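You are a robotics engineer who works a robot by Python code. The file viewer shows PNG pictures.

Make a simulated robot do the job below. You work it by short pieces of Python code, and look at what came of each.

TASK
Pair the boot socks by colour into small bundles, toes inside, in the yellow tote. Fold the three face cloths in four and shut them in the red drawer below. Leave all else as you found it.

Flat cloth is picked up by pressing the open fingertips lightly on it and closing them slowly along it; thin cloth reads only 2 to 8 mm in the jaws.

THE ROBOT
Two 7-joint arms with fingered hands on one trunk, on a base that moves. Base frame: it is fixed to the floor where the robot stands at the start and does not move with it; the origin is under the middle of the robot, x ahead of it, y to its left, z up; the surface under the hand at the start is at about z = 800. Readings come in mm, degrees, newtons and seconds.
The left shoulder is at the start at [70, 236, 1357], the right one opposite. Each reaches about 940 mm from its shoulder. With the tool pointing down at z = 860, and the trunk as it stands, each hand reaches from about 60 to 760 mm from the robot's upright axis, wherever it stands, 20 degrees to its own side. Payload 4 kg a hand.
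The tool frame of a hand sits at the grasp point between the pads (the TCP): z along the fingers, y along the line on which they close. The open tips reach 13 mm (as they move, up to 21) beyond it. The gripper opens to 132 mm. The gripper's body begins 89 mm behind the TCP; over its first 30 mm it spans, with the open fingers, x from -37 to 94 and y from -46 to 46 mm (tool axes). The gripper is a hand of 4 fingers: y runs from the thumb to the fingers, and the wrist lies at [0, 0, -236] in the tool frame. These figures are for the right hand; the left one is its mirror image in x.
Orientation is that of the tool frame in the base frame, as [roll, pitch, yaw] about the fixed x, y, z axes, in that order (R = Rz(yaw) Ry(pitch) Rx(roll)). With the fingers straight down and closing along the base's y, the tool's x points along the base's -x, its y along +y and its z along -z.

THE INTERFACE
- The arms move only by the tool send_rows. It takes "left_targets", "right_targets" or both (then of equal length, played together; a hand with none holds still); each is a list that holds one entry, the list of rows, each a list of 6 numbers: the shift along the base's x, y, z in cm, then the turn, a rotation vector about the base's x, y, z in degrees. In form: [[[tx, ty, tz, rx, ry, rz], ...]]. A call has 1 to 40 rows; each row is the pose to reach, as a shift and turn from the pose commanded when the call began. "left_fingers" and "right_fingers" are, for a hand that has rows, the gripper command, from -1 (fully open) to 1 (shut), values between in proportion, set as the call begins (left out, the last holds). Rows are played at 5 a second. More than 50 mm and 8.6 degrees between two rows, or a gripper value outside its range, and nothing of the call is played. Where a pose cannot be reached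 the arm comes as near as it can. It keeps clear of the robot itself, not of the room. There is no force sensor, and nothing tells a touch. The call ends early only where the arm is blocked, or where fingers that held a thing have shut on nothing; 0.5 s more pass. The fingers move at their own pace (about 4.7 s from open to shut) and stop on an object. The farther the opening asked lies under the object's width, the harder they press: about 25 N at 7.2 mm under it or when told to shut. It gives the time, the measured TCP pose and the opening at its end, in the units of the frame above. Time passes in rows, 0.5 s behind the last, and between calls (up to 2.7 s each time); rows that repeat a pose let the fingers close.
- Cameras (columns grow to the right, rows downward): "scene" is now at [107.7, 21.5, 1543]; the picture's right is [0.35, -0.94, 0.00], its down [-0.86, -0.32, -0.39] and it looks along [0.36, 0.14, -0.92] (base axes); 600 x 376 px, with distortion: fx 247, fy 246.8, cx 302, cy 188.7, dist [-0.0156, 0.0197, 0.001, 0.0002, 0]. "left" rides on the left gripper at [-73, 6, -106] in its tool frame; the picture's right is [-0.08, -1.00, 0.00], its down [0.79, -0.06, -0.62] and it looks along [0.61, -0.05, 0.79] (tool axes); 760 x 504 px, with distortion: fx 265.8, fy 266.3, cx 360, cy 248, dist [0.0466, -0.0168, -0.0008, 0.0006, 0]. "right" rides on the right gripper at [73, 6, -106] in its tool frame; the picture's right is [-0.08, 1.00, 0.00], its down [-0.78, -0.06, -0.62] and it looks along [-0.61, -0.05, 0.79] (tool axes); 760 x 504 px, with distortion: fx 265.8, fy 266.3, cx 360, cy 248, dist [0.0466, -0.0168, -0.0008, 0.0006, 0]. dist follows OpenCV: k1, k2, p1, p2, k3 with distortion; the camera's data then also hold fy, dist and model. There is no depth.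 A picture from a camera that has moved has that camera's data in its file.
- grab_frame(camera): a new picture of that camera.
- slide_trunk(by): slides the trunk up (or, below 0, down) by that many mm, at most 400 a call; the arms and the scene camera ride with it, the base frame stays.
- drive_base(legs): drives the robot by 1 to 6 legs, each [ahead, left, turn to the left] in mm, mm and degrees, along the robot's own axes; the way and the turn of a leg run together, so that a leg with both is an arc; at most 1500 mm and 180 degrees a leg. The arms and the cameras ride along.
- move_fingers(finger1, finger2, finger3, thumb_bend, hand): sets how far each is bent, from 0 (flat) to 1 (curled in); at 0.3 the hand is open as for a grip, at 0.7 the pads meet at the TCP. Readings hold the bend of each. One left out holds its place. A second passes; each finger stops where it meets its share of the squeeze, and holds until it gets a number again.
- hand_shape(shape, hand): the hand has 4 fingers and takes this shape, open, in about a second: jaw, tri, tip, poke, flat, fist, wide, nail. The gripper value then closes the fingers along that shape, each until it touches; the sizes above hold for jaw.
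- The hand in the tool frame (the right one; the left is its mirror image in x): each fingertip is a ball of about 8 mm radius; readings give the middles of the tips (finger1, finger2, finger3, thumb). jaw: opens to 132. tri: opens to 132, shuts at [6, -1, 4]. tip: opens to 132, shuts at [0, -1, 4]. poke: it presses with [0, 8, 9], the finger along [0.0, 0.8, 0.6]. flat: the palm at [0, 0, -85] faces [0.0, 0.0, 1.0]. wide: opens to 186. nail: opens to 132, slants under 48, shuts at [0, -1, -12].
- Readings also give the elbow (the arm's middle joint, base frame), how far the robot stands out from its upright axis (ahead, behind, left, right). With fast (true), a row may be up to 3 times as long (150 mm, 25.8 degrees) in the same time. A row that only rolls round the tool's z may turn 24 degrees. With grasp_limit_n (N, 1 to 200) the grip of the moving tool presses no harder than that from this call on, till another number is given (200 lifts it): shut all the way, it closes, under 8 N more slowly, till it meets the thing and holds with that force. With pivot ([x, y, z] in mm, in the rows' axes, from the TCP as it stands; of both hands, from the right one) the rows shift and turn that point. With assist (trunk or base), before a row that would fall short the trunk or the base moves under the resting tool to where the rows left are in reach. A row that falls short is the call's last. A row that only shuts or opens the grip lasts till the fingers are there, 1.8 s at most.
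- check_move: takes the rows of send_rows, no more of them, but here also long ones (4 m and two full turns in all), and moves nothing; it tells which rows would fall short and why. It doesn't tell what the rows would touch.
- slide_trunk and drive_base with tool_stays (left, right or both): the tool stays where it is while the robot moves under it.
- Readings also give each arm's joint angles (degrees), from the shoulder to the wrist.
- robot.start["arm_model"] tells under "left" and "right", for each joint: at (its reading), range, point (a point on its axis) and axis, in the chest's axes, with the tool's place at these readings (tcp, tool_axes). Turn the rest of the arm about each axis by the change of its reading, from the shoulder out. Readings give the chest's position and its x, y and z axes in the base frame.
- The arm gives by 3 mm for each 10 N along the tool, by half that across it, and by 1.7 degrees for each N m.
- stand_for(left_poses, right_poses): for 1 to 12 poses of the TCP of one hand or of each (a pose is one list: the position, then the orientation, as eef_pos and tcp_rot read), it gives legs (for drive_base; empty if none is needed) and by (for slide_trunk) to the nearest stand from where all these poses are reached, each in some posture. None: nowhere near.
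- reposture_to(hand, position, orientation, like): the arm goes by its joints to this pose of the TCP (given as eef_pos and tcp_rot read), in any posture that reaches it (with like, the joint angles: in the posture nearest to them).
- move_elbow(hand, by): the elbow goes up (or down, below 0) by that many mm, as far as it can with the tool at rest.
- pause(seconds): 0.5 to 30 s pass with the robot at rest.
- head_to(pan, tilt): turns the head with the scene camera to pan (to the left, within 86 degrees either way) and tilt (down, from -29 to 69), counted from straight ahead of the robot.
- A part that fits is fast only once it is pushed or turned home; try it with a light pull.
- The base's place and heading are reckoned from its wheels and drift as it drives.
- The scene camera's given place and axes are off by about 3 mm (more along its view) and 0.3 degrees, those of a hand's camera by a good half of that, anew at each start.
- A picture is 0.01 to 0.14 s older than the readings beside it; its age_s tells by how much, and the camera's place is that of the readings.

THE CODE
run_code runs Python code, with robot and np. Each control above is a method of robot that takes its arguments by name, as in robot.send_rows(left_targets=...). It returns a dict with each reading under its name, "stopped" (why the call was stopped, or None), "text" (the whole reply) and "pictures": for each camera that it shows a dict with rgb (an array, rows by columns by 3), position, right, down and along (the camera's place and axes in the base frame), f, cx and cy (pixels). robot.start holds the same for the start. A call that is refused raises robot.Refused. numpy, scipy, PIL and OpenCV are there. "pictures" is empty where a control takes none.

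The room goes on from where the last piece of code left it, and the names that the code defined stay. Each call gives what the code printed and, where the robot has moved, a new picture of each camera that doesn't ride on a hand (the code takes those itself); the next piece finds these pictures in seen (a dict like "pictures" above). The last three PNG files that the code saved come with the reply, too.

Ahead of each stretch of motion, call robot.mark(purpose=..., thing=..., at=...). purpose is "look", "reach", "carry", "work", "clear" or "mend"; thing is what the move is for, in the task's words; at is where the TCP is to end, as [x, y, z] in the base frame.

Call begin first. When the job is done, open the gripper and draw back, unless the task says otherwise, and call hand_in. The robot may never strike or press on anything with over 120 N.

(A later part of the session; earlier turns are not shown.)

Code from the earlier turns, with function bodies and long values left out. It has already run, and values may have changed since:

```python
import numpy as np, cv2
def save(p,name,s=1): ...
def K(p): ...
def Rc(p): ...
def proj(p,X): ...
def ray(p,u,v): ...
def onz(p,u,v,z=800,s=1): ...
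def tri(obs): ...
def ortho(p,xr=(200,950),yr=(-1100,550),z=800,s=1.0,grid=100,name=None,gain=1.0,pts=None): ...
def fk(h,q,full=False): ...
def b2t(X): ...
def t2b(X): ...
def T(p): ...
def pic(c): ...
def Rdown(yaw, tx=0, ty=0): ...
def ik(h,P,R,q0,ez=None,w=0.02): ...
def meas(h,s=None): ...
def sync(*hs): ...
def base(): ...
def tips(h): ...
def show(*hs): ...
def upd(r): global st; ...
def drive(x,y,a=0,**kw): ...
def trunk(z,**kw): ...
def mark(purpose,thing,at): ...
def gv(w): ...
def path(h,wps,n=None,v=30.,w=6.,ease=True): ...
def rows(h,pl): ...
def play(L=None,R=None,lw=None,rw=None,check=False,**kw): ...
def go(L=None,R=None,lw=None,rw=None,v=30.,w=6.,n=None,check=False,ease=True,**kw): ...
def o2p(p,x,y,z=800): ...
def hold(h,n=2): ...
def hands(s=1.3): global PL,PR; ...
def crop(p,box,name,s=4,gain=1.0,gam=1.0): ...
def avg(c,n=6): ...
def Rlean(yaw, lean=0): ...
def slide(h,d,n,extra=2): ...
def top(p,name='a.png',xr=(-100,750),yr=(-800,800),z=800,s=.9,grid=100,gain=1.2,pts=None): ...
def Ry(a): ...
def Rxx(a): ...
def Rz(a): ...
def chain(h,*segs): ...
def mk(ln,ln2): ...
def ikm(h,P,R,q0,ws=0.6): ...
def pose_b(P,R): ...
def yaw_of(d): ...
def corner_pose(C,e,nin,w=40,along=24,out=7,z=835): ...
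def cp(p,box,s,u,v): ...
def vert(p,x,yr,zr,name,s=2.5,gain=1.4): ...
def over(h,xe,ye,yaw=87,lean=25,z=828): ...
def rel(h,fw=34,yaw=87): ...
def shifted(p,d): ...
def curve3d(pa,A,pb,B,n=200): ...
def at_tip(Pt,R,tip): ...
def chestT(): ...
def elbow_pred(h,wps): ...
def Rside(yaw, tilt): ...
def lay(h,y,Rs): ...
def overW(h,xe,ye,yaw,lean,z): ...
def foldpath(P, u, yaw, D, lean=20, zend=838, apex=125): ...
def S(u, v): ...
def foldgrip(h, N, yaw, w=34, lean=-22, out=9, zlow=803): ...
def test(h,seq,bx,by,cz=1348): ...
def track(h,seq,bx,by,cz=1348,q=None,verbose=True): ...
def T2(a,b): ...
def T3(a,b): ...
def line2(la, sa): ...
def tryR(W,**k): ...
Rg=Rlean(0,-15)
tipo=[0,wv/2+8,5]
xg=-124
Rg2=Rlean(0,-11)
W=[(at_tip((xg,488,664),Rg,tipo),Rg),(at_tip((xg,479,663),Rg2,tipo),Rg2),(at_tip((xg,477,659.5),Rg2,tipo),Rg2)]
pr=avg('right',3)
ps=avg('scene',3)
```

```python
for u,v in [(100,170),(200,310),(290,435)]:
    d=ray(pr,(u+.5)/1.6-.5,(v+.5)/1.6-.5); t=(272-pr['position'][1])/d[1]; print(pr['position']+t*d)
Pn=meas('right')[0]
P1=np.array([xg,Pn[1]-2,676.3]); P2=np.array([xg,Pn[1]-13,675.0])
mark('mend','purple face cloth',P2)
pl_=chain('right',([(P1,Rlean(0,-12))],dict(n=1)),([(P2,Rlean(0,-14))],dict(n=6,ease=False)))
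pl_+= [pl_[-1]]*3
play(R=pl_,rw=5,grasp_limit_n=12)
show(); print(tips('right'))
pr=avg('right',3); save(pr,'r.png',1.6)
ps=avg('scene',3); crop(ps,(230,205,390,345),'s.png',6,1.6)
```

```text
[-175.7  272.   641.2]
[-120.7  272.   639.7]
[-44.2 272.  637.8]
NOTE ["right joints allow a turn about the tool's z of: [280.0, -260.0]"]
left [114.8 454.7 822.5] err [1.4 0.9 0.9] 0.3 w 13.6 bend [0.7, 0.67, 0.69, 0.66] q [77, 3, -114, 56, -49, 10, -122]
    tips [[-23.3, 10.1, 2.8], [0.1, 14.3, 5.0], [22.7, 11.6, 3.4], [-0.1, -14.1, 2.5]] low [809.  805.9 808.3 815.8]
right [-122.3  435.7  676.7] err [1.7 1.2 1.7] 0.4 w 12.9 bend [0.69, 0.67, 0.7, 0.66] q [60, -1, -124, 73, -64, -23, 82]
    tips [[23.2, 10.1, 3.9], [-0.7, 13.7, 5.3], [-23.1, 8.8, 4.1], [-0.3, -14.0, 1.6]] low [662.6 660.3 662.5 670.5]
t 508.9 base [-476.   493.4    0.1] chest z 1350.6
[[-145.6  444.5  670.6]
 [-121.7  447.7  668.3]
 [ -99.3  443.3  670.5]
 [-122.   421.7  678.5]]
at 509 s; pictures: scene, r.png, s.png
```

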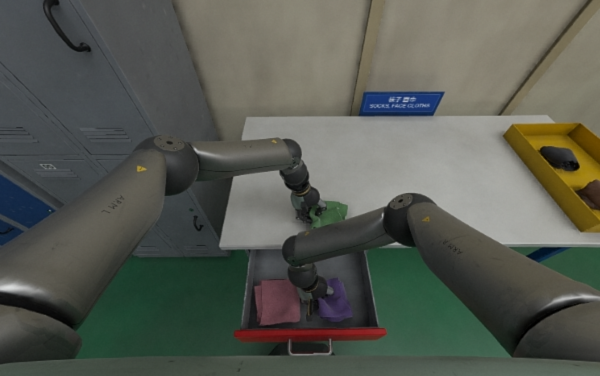

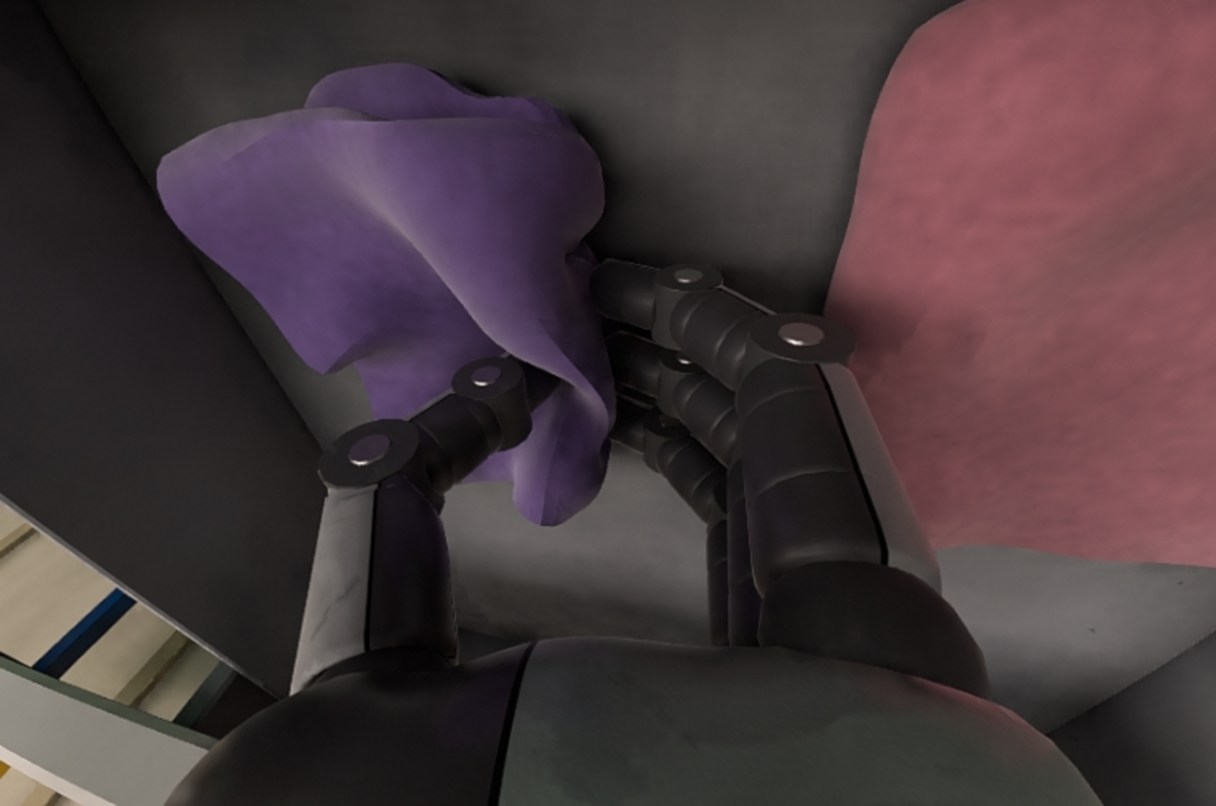

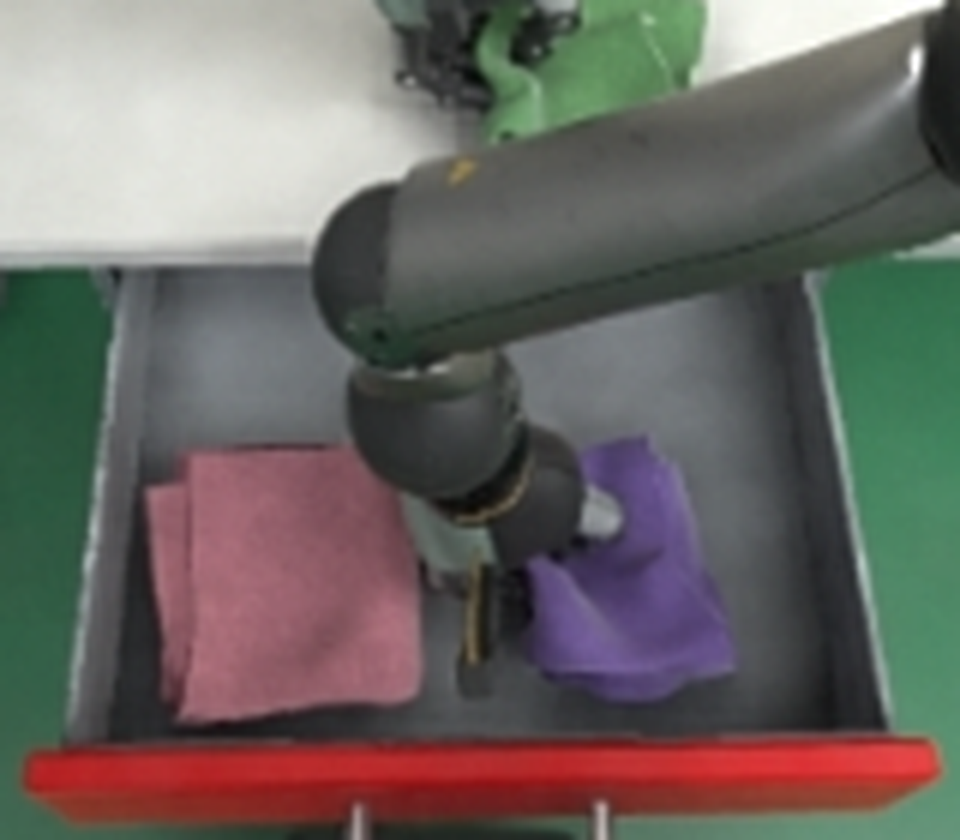

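```python
W=[((xg,432,735),Rlean(0,-17)),((xg,395,800),Rlean(0,-25)),((xg,345,825),Rlean(0,-33))]
mark('mend','purple face cloth',W[-1][0])
if go(R=W,v=22,check=True): go(R=W,v=22)
show()
pr=avg('right',3); save(pr,'r.png',1.6)
ps=avg('scene',3); crop(ps,(230,205,410,345),'s.png',6,1.6)
pl=avg('left',3); crop(pl,(250,220,600,480),'l.png',3,1.5)
```

```text
every row is in reach
NOTE ["right joints allow a turn about the tool's z of: [60.0, -280.0]"]
left [114.8 454.7 822.4] err [1.4 0.9 0.8] 0.3 w 13.6 bend [0.7, 0.67, 0.69, 0.66] q [77, 3, -114, 56, -49, 10, -122]
    tips [[-23.3, 10.1, 2.8], [0.1, 14.3, 5.0], [22.7, 11.6, 3.4], [-0.1, -14.1, 2.5]] low [808.9 805.8 808.2 815.7]
right [-121.9  344.5  825.5] err [ 2.1 -0.5  0.5] 0.3 w 12.6 bend [0.7, 0.67, 0.7, 0.66] q [83, -8, -136, 97, -78, -3, 107]
    tips [[22.8, 9.1, 4.1], [0.1, 13.0, 4.0], [-23.0, 7.7, 3.8], [-0.3, -14.0, 1.6]] low [809.2 807.  810.  823.8]
t 511.6 base [-475.9  493.3    0.1] chest z 1350.8
at 512 s; pictures: scene, r.png, s.png, l.png
```

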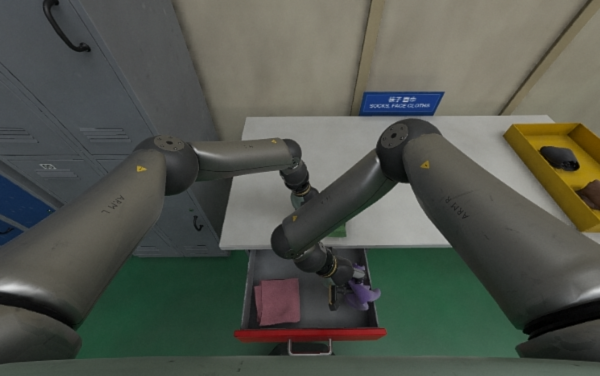

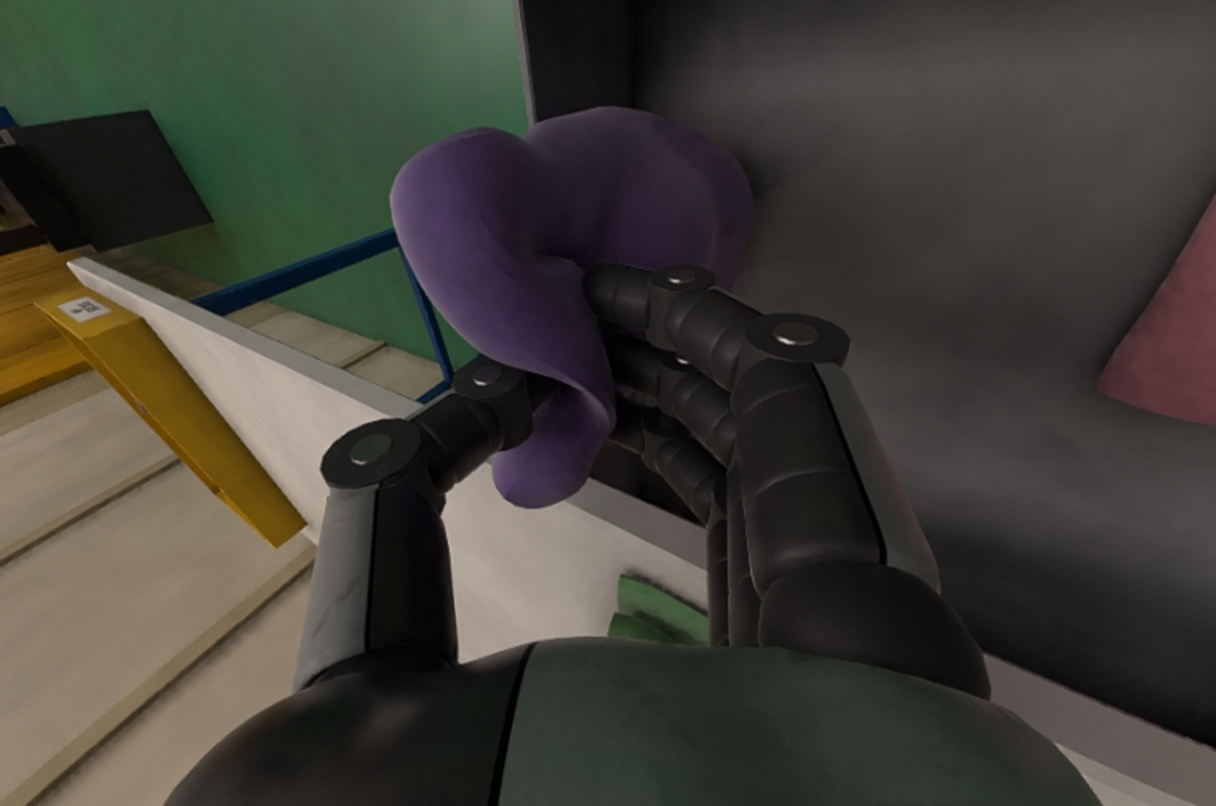

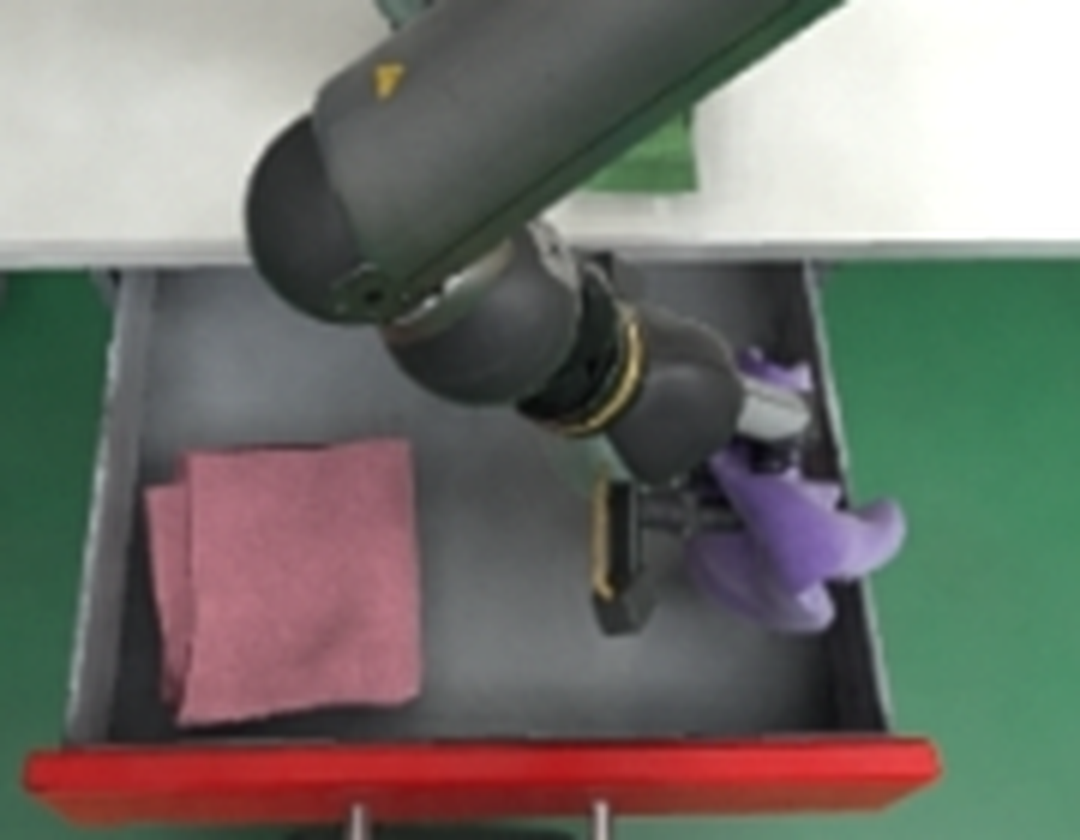

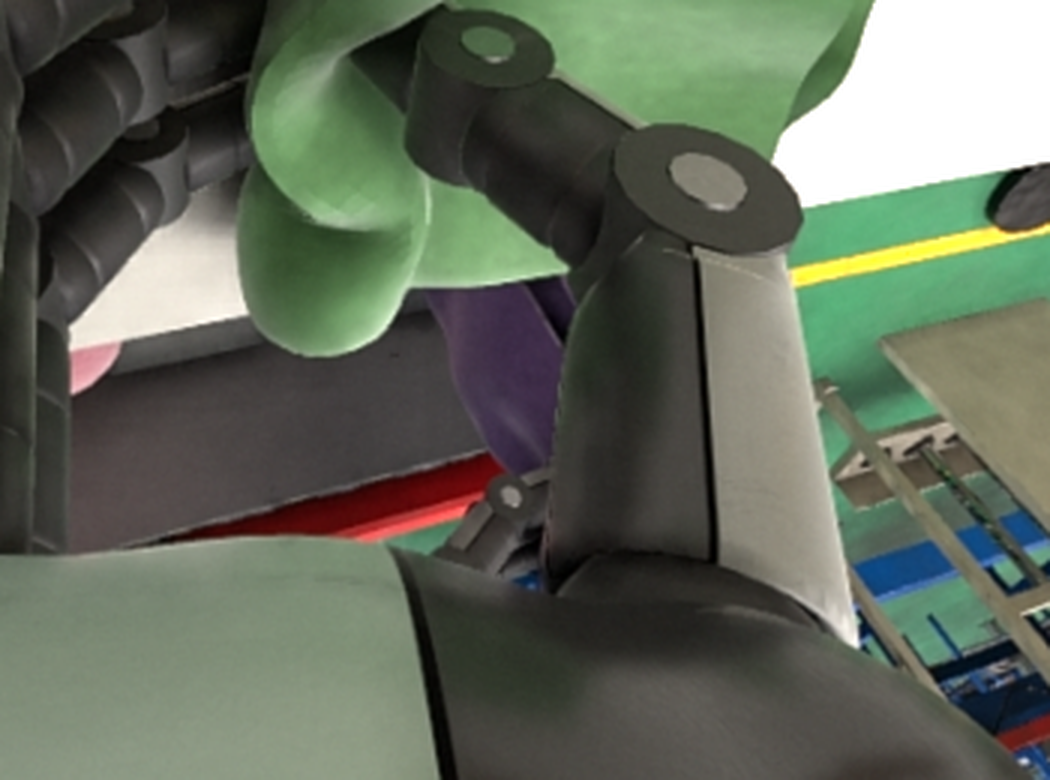

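```python
bs=(230,205,410,345)
print('bottom pair +y side',tri([cp(ps,bs,6,692,560),(pr,752,200,1.6)]))
print('bottom pair near',tri([cp(ps,bs,6,745,612),(pr,690,128,1.6)]))
print('near fold',tri([cp(ps,bs,6,812,628),(pr,610,108,1.6)]))
print('top pair',tri([cp(ps,bs,6,903,520),(pr,400,180,1.6)]))
pr=avg('right',6); crop(pr,(220,40,520,340),'r.png',3.3,2.2)
ps=avg('scene',8); crop(ps,(325,250,395,320),'s.png',12,1.8)
```

```text
bottom pair +y side (array([-112.1,  334.4,  605.8]), [3.7, 3.7])
bottom pair near (array([-166.2,  330.7,  720.5]), [4.3, 4.3])
near fold (array([-174.4,  297.5,  724.9]), [3.7, 3.7])
top pair (array([-155.3,  267.3,  815.2]), [12.7, 12.7])
at 513 s; pictures: r.png, s.png
```

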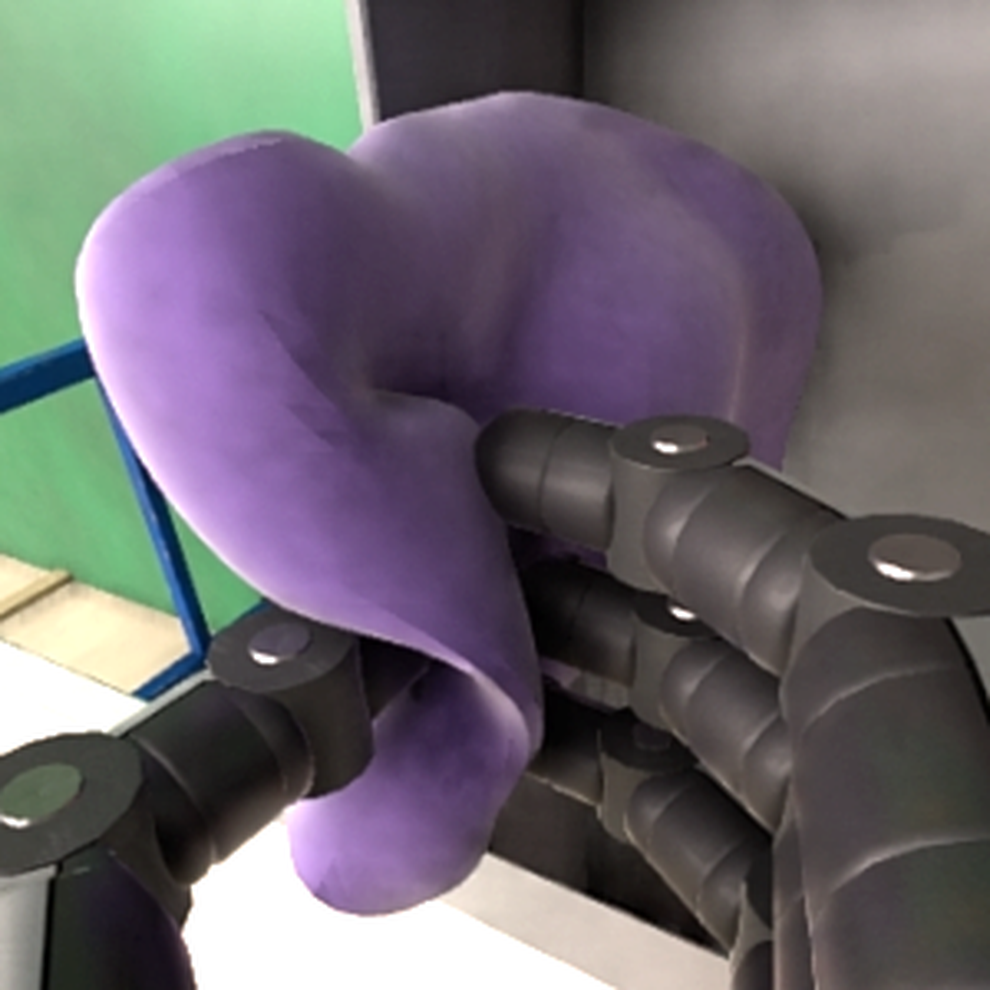

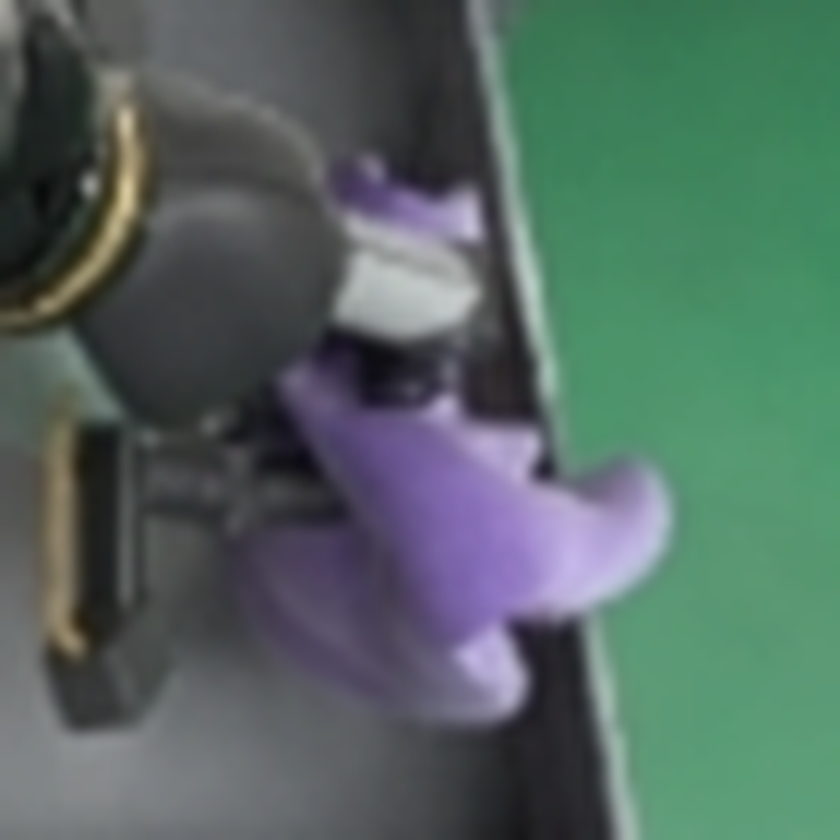

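```python
xg=-126
A=[((xg,315,872),Rlean(0,-26)),((xg,255,880),Rlean(0,-20)),((xg,218,850),Rlean(0,-20)),((xg,222,812),Rlean(0,-24))]
B=[((xg,270,787),Rlean(0,-30)),((xg,320,765),Rlean(0,-33)),((xg,365,740),Rlean(0,-33)),((xg,405,718),Rlean(0,-32)),((xg,436,704),Rlean(0,-30))]
pl_=chain('right',(A,dict(v=24)),(B,dict(v=16)))
print(len(pl_))
seq=[(str(i),p,r) for i,(p,r) in enumerate(A+B)]
track('right',seq,-475.9,493.3,1351)
ok=play(R=pl_,check=True)
```

```text
30
   0 [  93.    3. -136.  114.  -71.   -6.  108.] 0.0 [ -56.  262. 1350.]
   1 [  95.   21. -136.  122.  -70.  -15.   99.] 0.0 [ -71.  155. 1358.]
   2 [  89.   28. -135.  119.  -70.  -22.   90.] 0.0 [ -89.  111. 1325.]
   3 [  82.   23. -135.  110.  -72.  -23.   92.] 0.0 [ -81.  143. 1286.]
   4 [  78.    7. -136.  100.  -76.  -17.   99.] 0.0 [ -70.  234. 1256.]
   5 [  74.   -4. -138.   88.  -77.  -11.  101.] 0.0 [ -80.  303. 1233.]
   6 [  69.  -11. -138.   77.  -77.   -8.   98.] 0.0 [ -99.  345. 1208.]
   7 [  63.  -16. -136.   65.  -78.   -9.   93.] 0.0 [-122.  372. 1183.]
   8 [  59.  -18. -134.   57.  -78.  -10.   89.] 0.0 [-138.  388. 1168.]
every row is in reach
at 513 s; pictures: scene
```

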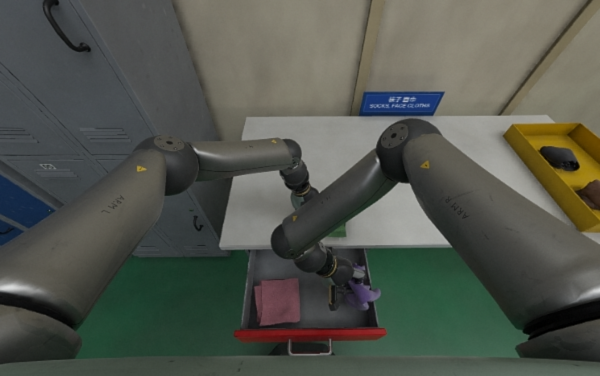

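```python
mark('mend','purple face cloth',(xg,345,752))
pl_=chain('right',(A,dict(v=24)),(B[:2]+[((xg,345,752),Rlean(0,-33))],dict(v=17)))
play(R=pl_)
show()
pr=avg('right',3); save(pr,'r.png',1.6)
ps=avg('scene',5); crop(ps,(280,235,410,345),'s.png',8,1.6)
```

```text
NOTE ["right joints allow a turn about the tool's z of: [70.0, -270.0]"]
left [115.2 454.3 822.6] err [1.9 0.5 1. ] 0.3 w 13.6 bend [0.7, 0.67, 0.69, 0.66] q [77, 3, -115, 56, -49, 11, -121]
    tips [[-23.3, 10.1, 2.8], [0.1, 14.3, 5.0], [22.7, 11.6, 3.4], [0.2, -13.2, 2.6]] low [809.2 806.  808.4 815.6]
right [-125.2  345.   752.2] err [0.8 0.  0.2] 0.4 w 11.9 bend [0.7, 0.67, 0.7, 0.66] q [70, -6, -134, 82, -80, -12, 99]
    tips [[22.8, 9.1, 4.1], [-0.3, 13.0, 5.1], [-23.0, 7.7, 3.8], [-0.3, -14.0, 1.6]] low [736.  732.9 736.7 750.4]
t 518.1 base [-475.9  493.3    0.1] chest z 1350.9
at 518 s; pictures: scene, r.png, s.png
```

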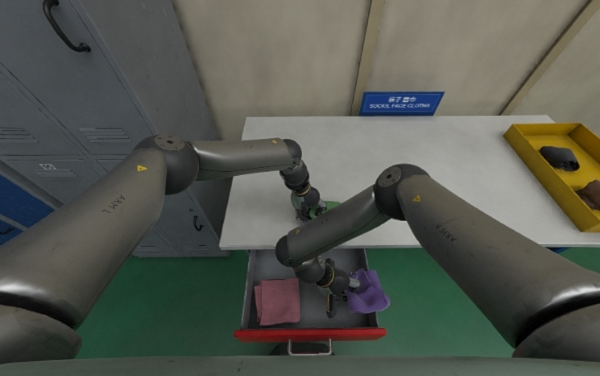

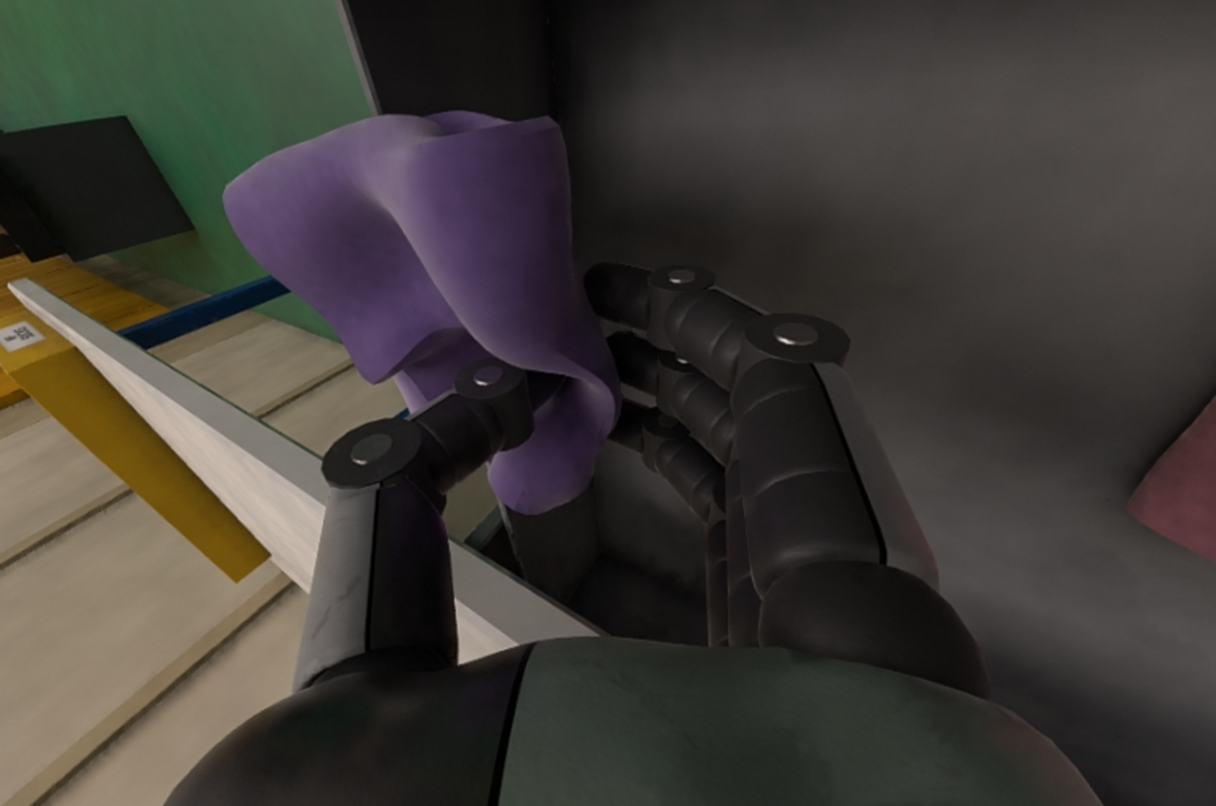

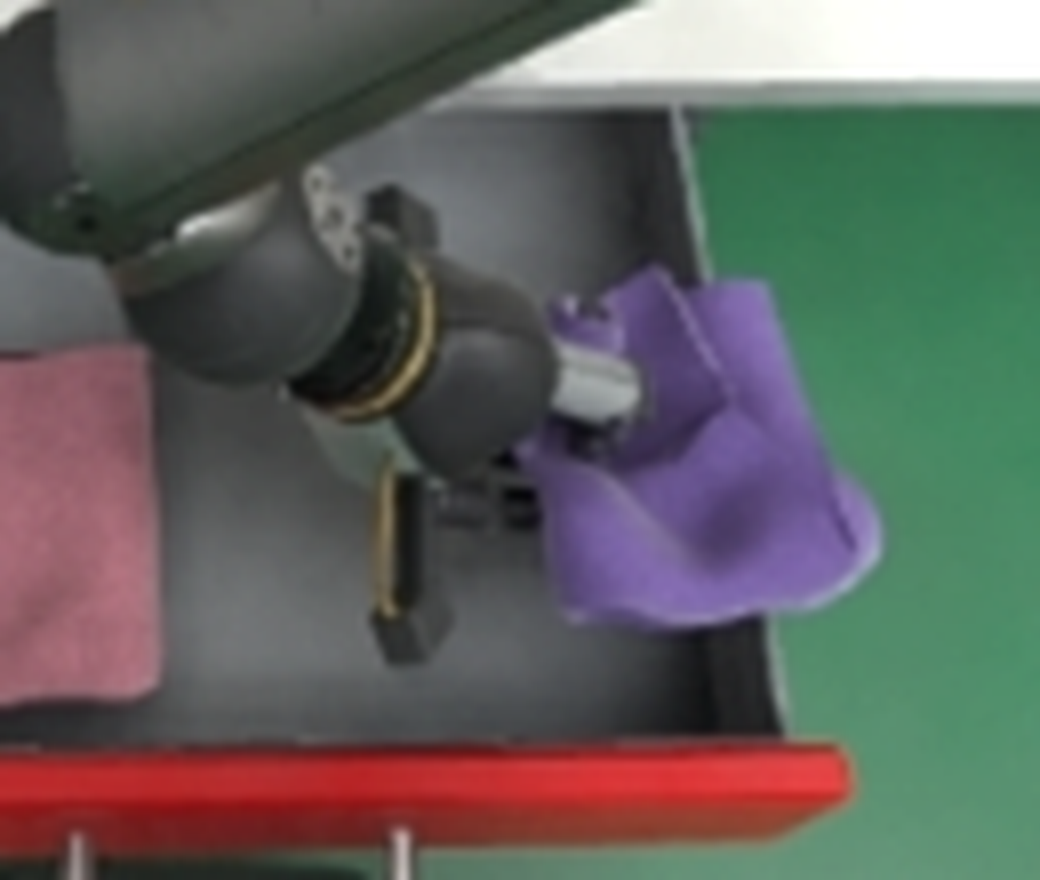

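```python
C=[((xg,372,722),Rlean(0,-32)),((xg,402,702),Rlean(0,-30)),((xg,430,694),Rlean(0,-28)),((xg,452,690),Rlean(0,-25))]
mark('mend','purple face cloth',C[-1][0])
if go(R=C,v=15,check=True): go(R=C,v=15)
show()
pr=avg('right',3); save(pr,'r.png',1.6)
ps=avg('scene',5); crop(ps,(240,235,390,345),'s.png',7,1.6)
```

```text
every row is in reach
NOTE ["right joints allow a turn about the tool's z of: [90.0, -70.0]"]
left [115.2 454.3 822.6] err [1.9 0.5 1. ] 0.3 w 13.6 bend [0.7, 0.67, 0.69, 0.66] q [77, 3, -115, 56, -49, 11, -121]
    tips [[-23.3, 10.1, 2.8], [0.1, 14.3, 5.0], [22.7, 11.6, 3.4], [0.2, -13.2, 2.6]] low [809.2 806.  808.4 815.6]
right [-124.3  452.7  690.3] err [1.7 0.7 0.3] 0.2 w 11.5 bend [0.7, 0.67, 0.7, 0.66] q [58, -16, -130, 58, -75, -15, 87]
    tips [[22.8, 9.1, 4.1], [-0.3, 13.0, 5.1], [-23.0, 7.7, 3.8], [-0.6, -13.5, 2.2]] low [674.8 672.2 675.6 686. ]
t 521.1 base [-475.9  493.3    0.1] chest z 1350.9
at 521 s; pictures: scene, r.png, s.png
```

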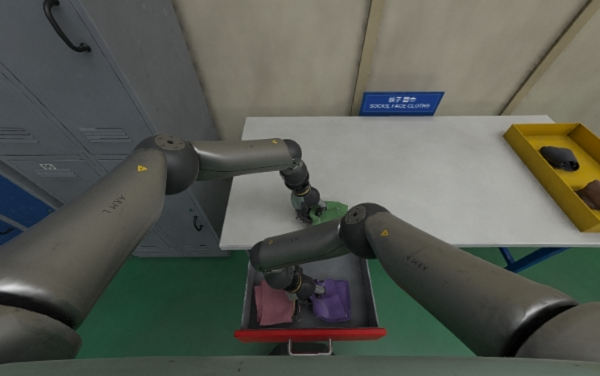

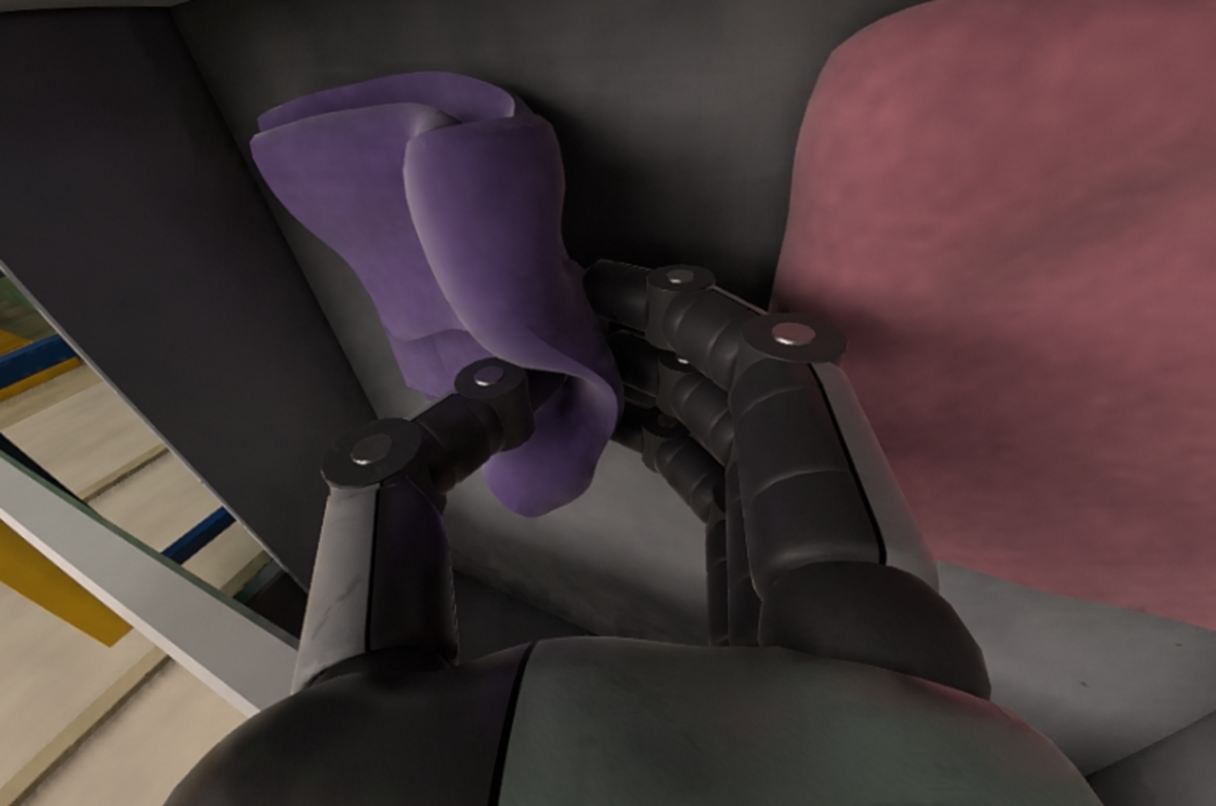

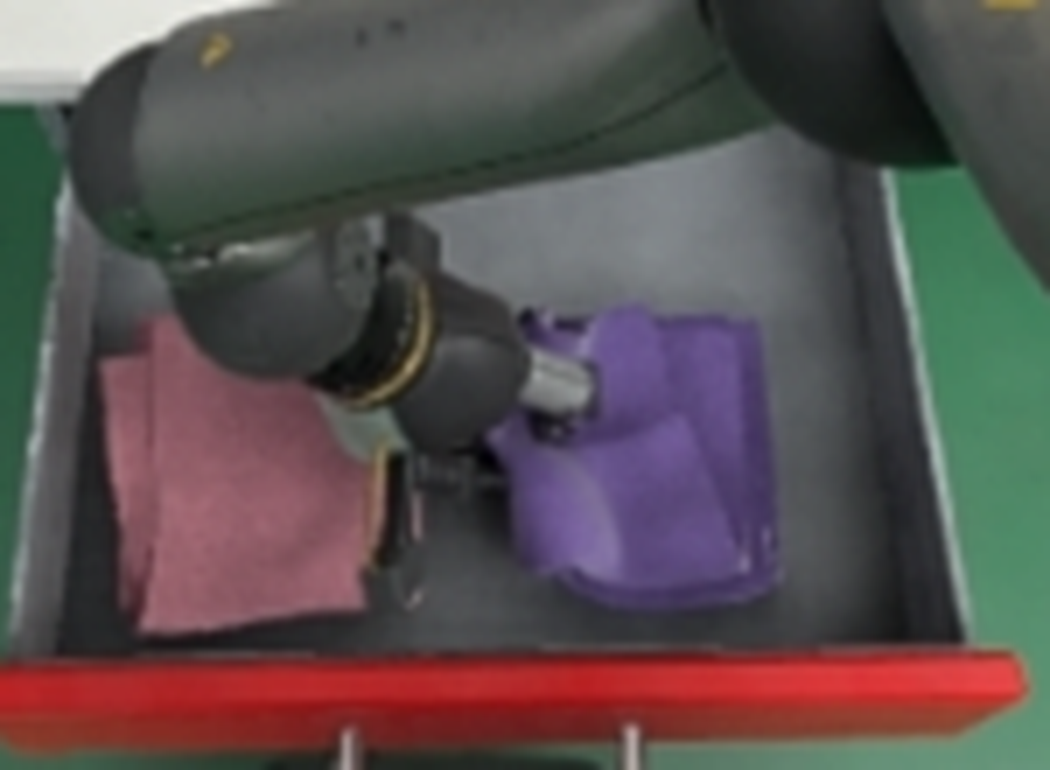

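```python
mark('mend','purple face cloth',(xg,441,679))
go(R=[((xg,455,679.5),Rlean(0,-16))],n=3)
pl_=path('right',[((xg,443,678.5),Rlean(0,-13))],n=7,ease=False); pl_+=[pl_[-1]]*1
play(R=pl_,rw=50)
show(); print(tips('right'))
pr=avg('right',3); save(pr,'r.png',1.6)
ps=avg('scene',5); crop(ps,(240,235,390,345),'s.png',7,1.6)
```

```text
NOTE ["right joints allow a turn about the tool's z of: [270.0, -270.0]"]
NOTE ["right joints allow a turn about the tool's z of: [280.0, -270.0]"]
left [115.2 454.2 822.6] err [1.8 0.4 1. ] 0.3 w 13.6 bend [0.7, 0.67, 0.69, 0.66] q [77, 3, -115, 56, -49, 11, -121]
    tips [[-23.3, 10.1, 2.8], [0.1, 14.3, 5.0], [22.7, 11.6, 3.4], [0.2, -13.2, 2.6]] low [809.2 806.  808.4 815.6]
right [-125.2  443.3  678.3] err [ 0.8  0.3 -0.2] 0.3 w 49.7 bend [0.55, 0.55, 0.55, 0.55] q [60, -2, -125, 73, -64, -22, 83]
    tips [[23.0, 32.7, 6.3], [-0.3, 32.7, 6.0], [-23.2, 32.8, 4.9], [0.5, -35.0, 3.8]] low [656.7 657.  658.1 674.6]
t 524.0 base [-475.9  493.3    0.1] chest z 1350.8
[[-148.   473.8  664.7]
 [-124.7  473.8  665. ]
 [-101.8  474.   666.1]
 [-125.8  408.4  682.6]]
at 524 s; pictures: scene, r.png, s.png
```

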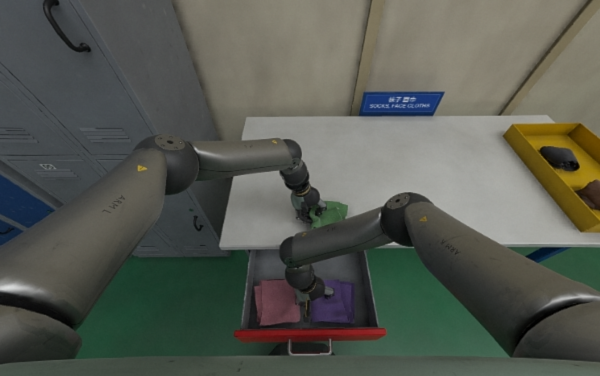

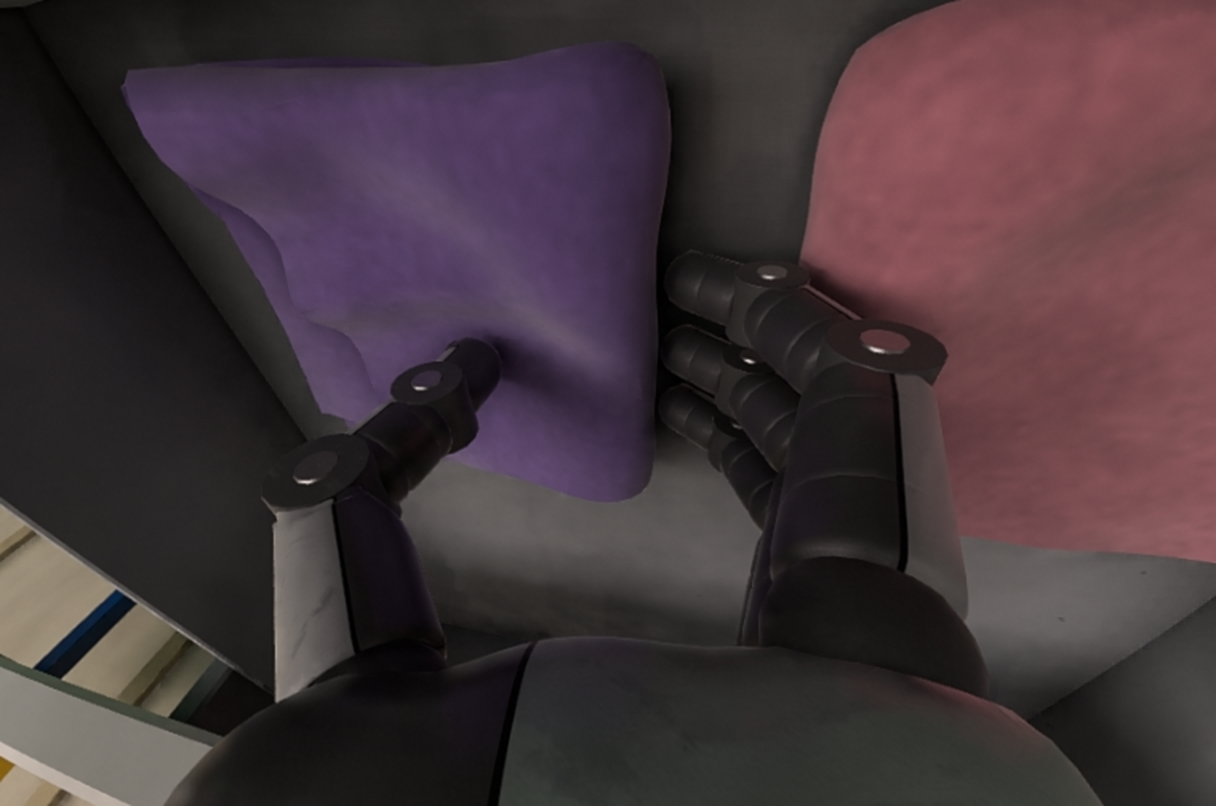

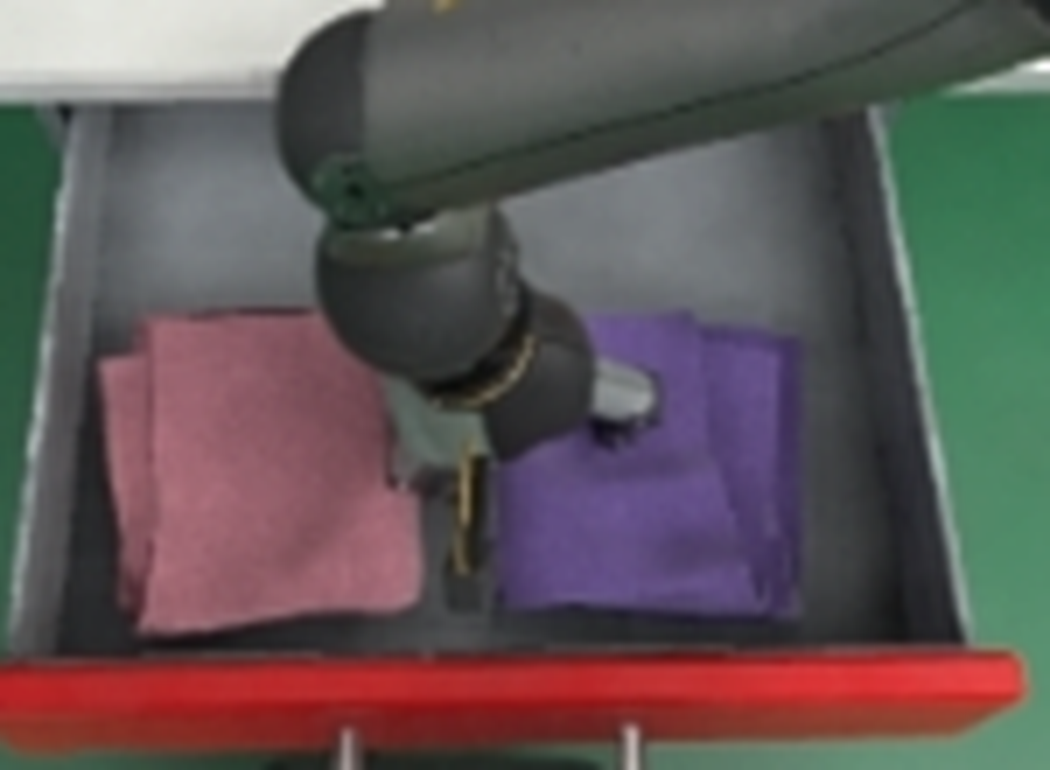

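```python
mark('mend','purple face cloth',(xg+3,428,681))
pl_=chain('right',([((xg+1,442,682.5),Rlean(0,-12.5))],dict(n=1)),([((xg+3,428,680.5),Rlean(0,-10))],dict(n=6,ease=False)))
play(R=pl_,rw=78)
show(); print(tips('right'))
pr=avg('right',3); save(pr,'r.png',1.6)
ps=avg('scene',5); crop(ps,(240,235,390,345),'s.png',7,1.6)
```

```text
NOTE ["right joints allow a turn about the tool's z of: [290.0, -260.0]"]
left [115.2 454.2 822.6] err [1.8 0.4 1. ] 0.3 w 13.6 bend [0.7, 0.67, 0.69, 0.66] q [77, 3, -115, 56, -49, 11, -121]
    tips [[-23.3, 10.1, 2.8], [0.1, 14.3, 5.0], [22.7, 11.6, 3.4], [0.2, -13.2, 2.6]] low [809.2 806.  808.4 815.6]
right [-121.7  427.9  680.6] err [ 1.3 -0.1  0.1] 0.3 w 77.7 bend [0.46, 0.46, 0.46, 0.47] q [61, 3, -125, 78, -60, -24, 81]
    tips [[22.9, 47.1, 5.8], [0.0, 47.3, 5.9], [-23.2, 46.9, 5.3], [0.1, -48.1, 3.9]] low [658.6 658.4 659.  677.3]
t 526.0 base [-475.9  493.3    0.1] chest z 1350.8
[[-144.4  473.3  666.6]
 [-121.5  473.4  666.4]
 [ -98.3  473.   667. ]
 [-121.9  379.9  685.3]]
at 526 s; pictures: scene, r.png, s.png
```

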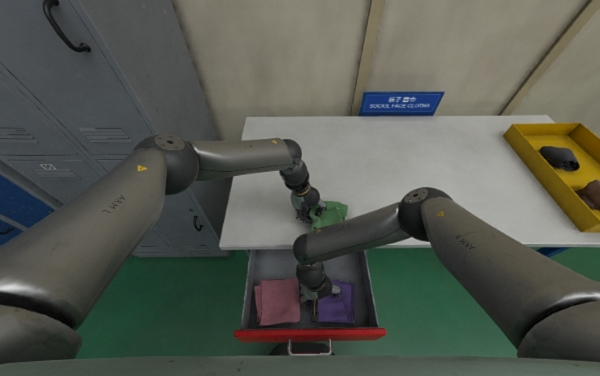

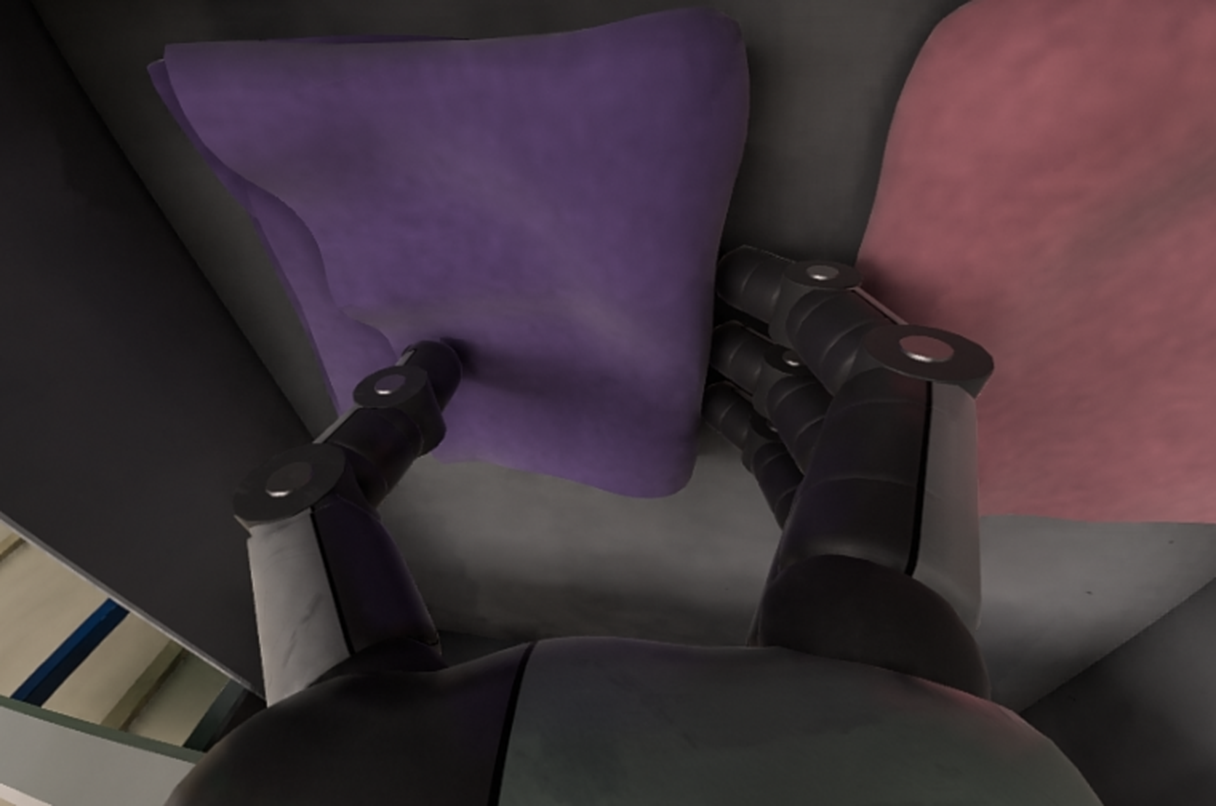

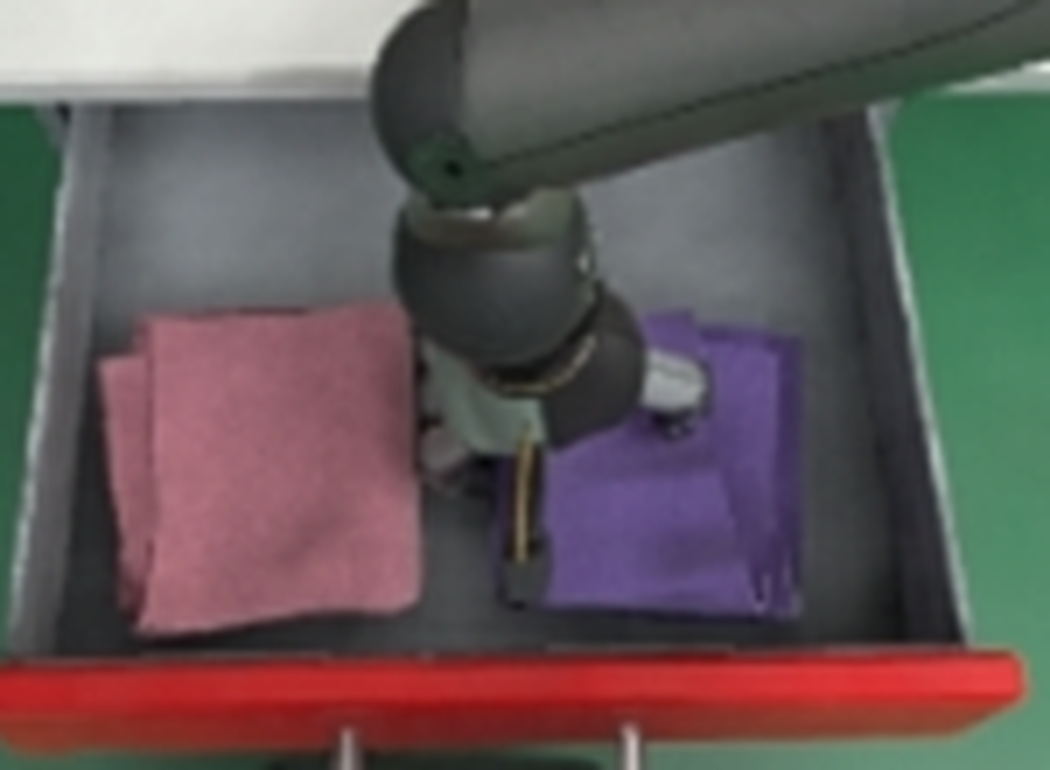

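```python
W=[((xg+3,430,712),Rlean(0,-9)),((xg+6,385,775),Rlean(12,-3))]
mark('clear','purple face cloth',W[-1][0])
if go(R=W,v=26,check=True): go(R=W,v=26)
show()
pr=avg('right',4); save(pr,'r.png',1.6)
ps=avg('scene',8); crop(ps,(240,235,390,345),'s.png',7,1.6)
top(pr,'a.png',(-240,-20),(260,540),z=672,s=3.5,grid=50,gain=2)
```

```text
every row is in reach
NOTE ["right joints allow a turn about the tool's z of: [110.0, -250.0]"]
left [115.3 454.1 822.5] err [1.9 0.3 0.9] 0.2 w 13.6 bend [0.7, 0.67, 0.69, 0.66] q [77, 3, -115, 56, -49, 11, -121]
    tips [[-23.3, 10.1, 2.8], [0.1, 14.3, 5.0], [22.7, 11.6, 3.4], [0.2, -13.2, 2.6]] low [809.1 805.9 808.3 815.4]
right [-118.4  384.5  774.9] err [ 1.6 -0.5 -0.1] 0.4 w 77.7 bend [0.46, 0.46, 0.46, 0.47] q [74, 19, -124, 105, -59, -25, 72]
    tips [[22.9, 47.1, 5.8], [0.0, 47.3, 5.9], [-23.2, 46.9, 5.3], [0.1, -48.1, 3.9]] low [758.6 758.4 758.9 765.7]
t 527.6 base [-475.9  493.3    0.1] chest z 1349.9
at 528 s; pictures: scene, r.png, s.png, a.png
```

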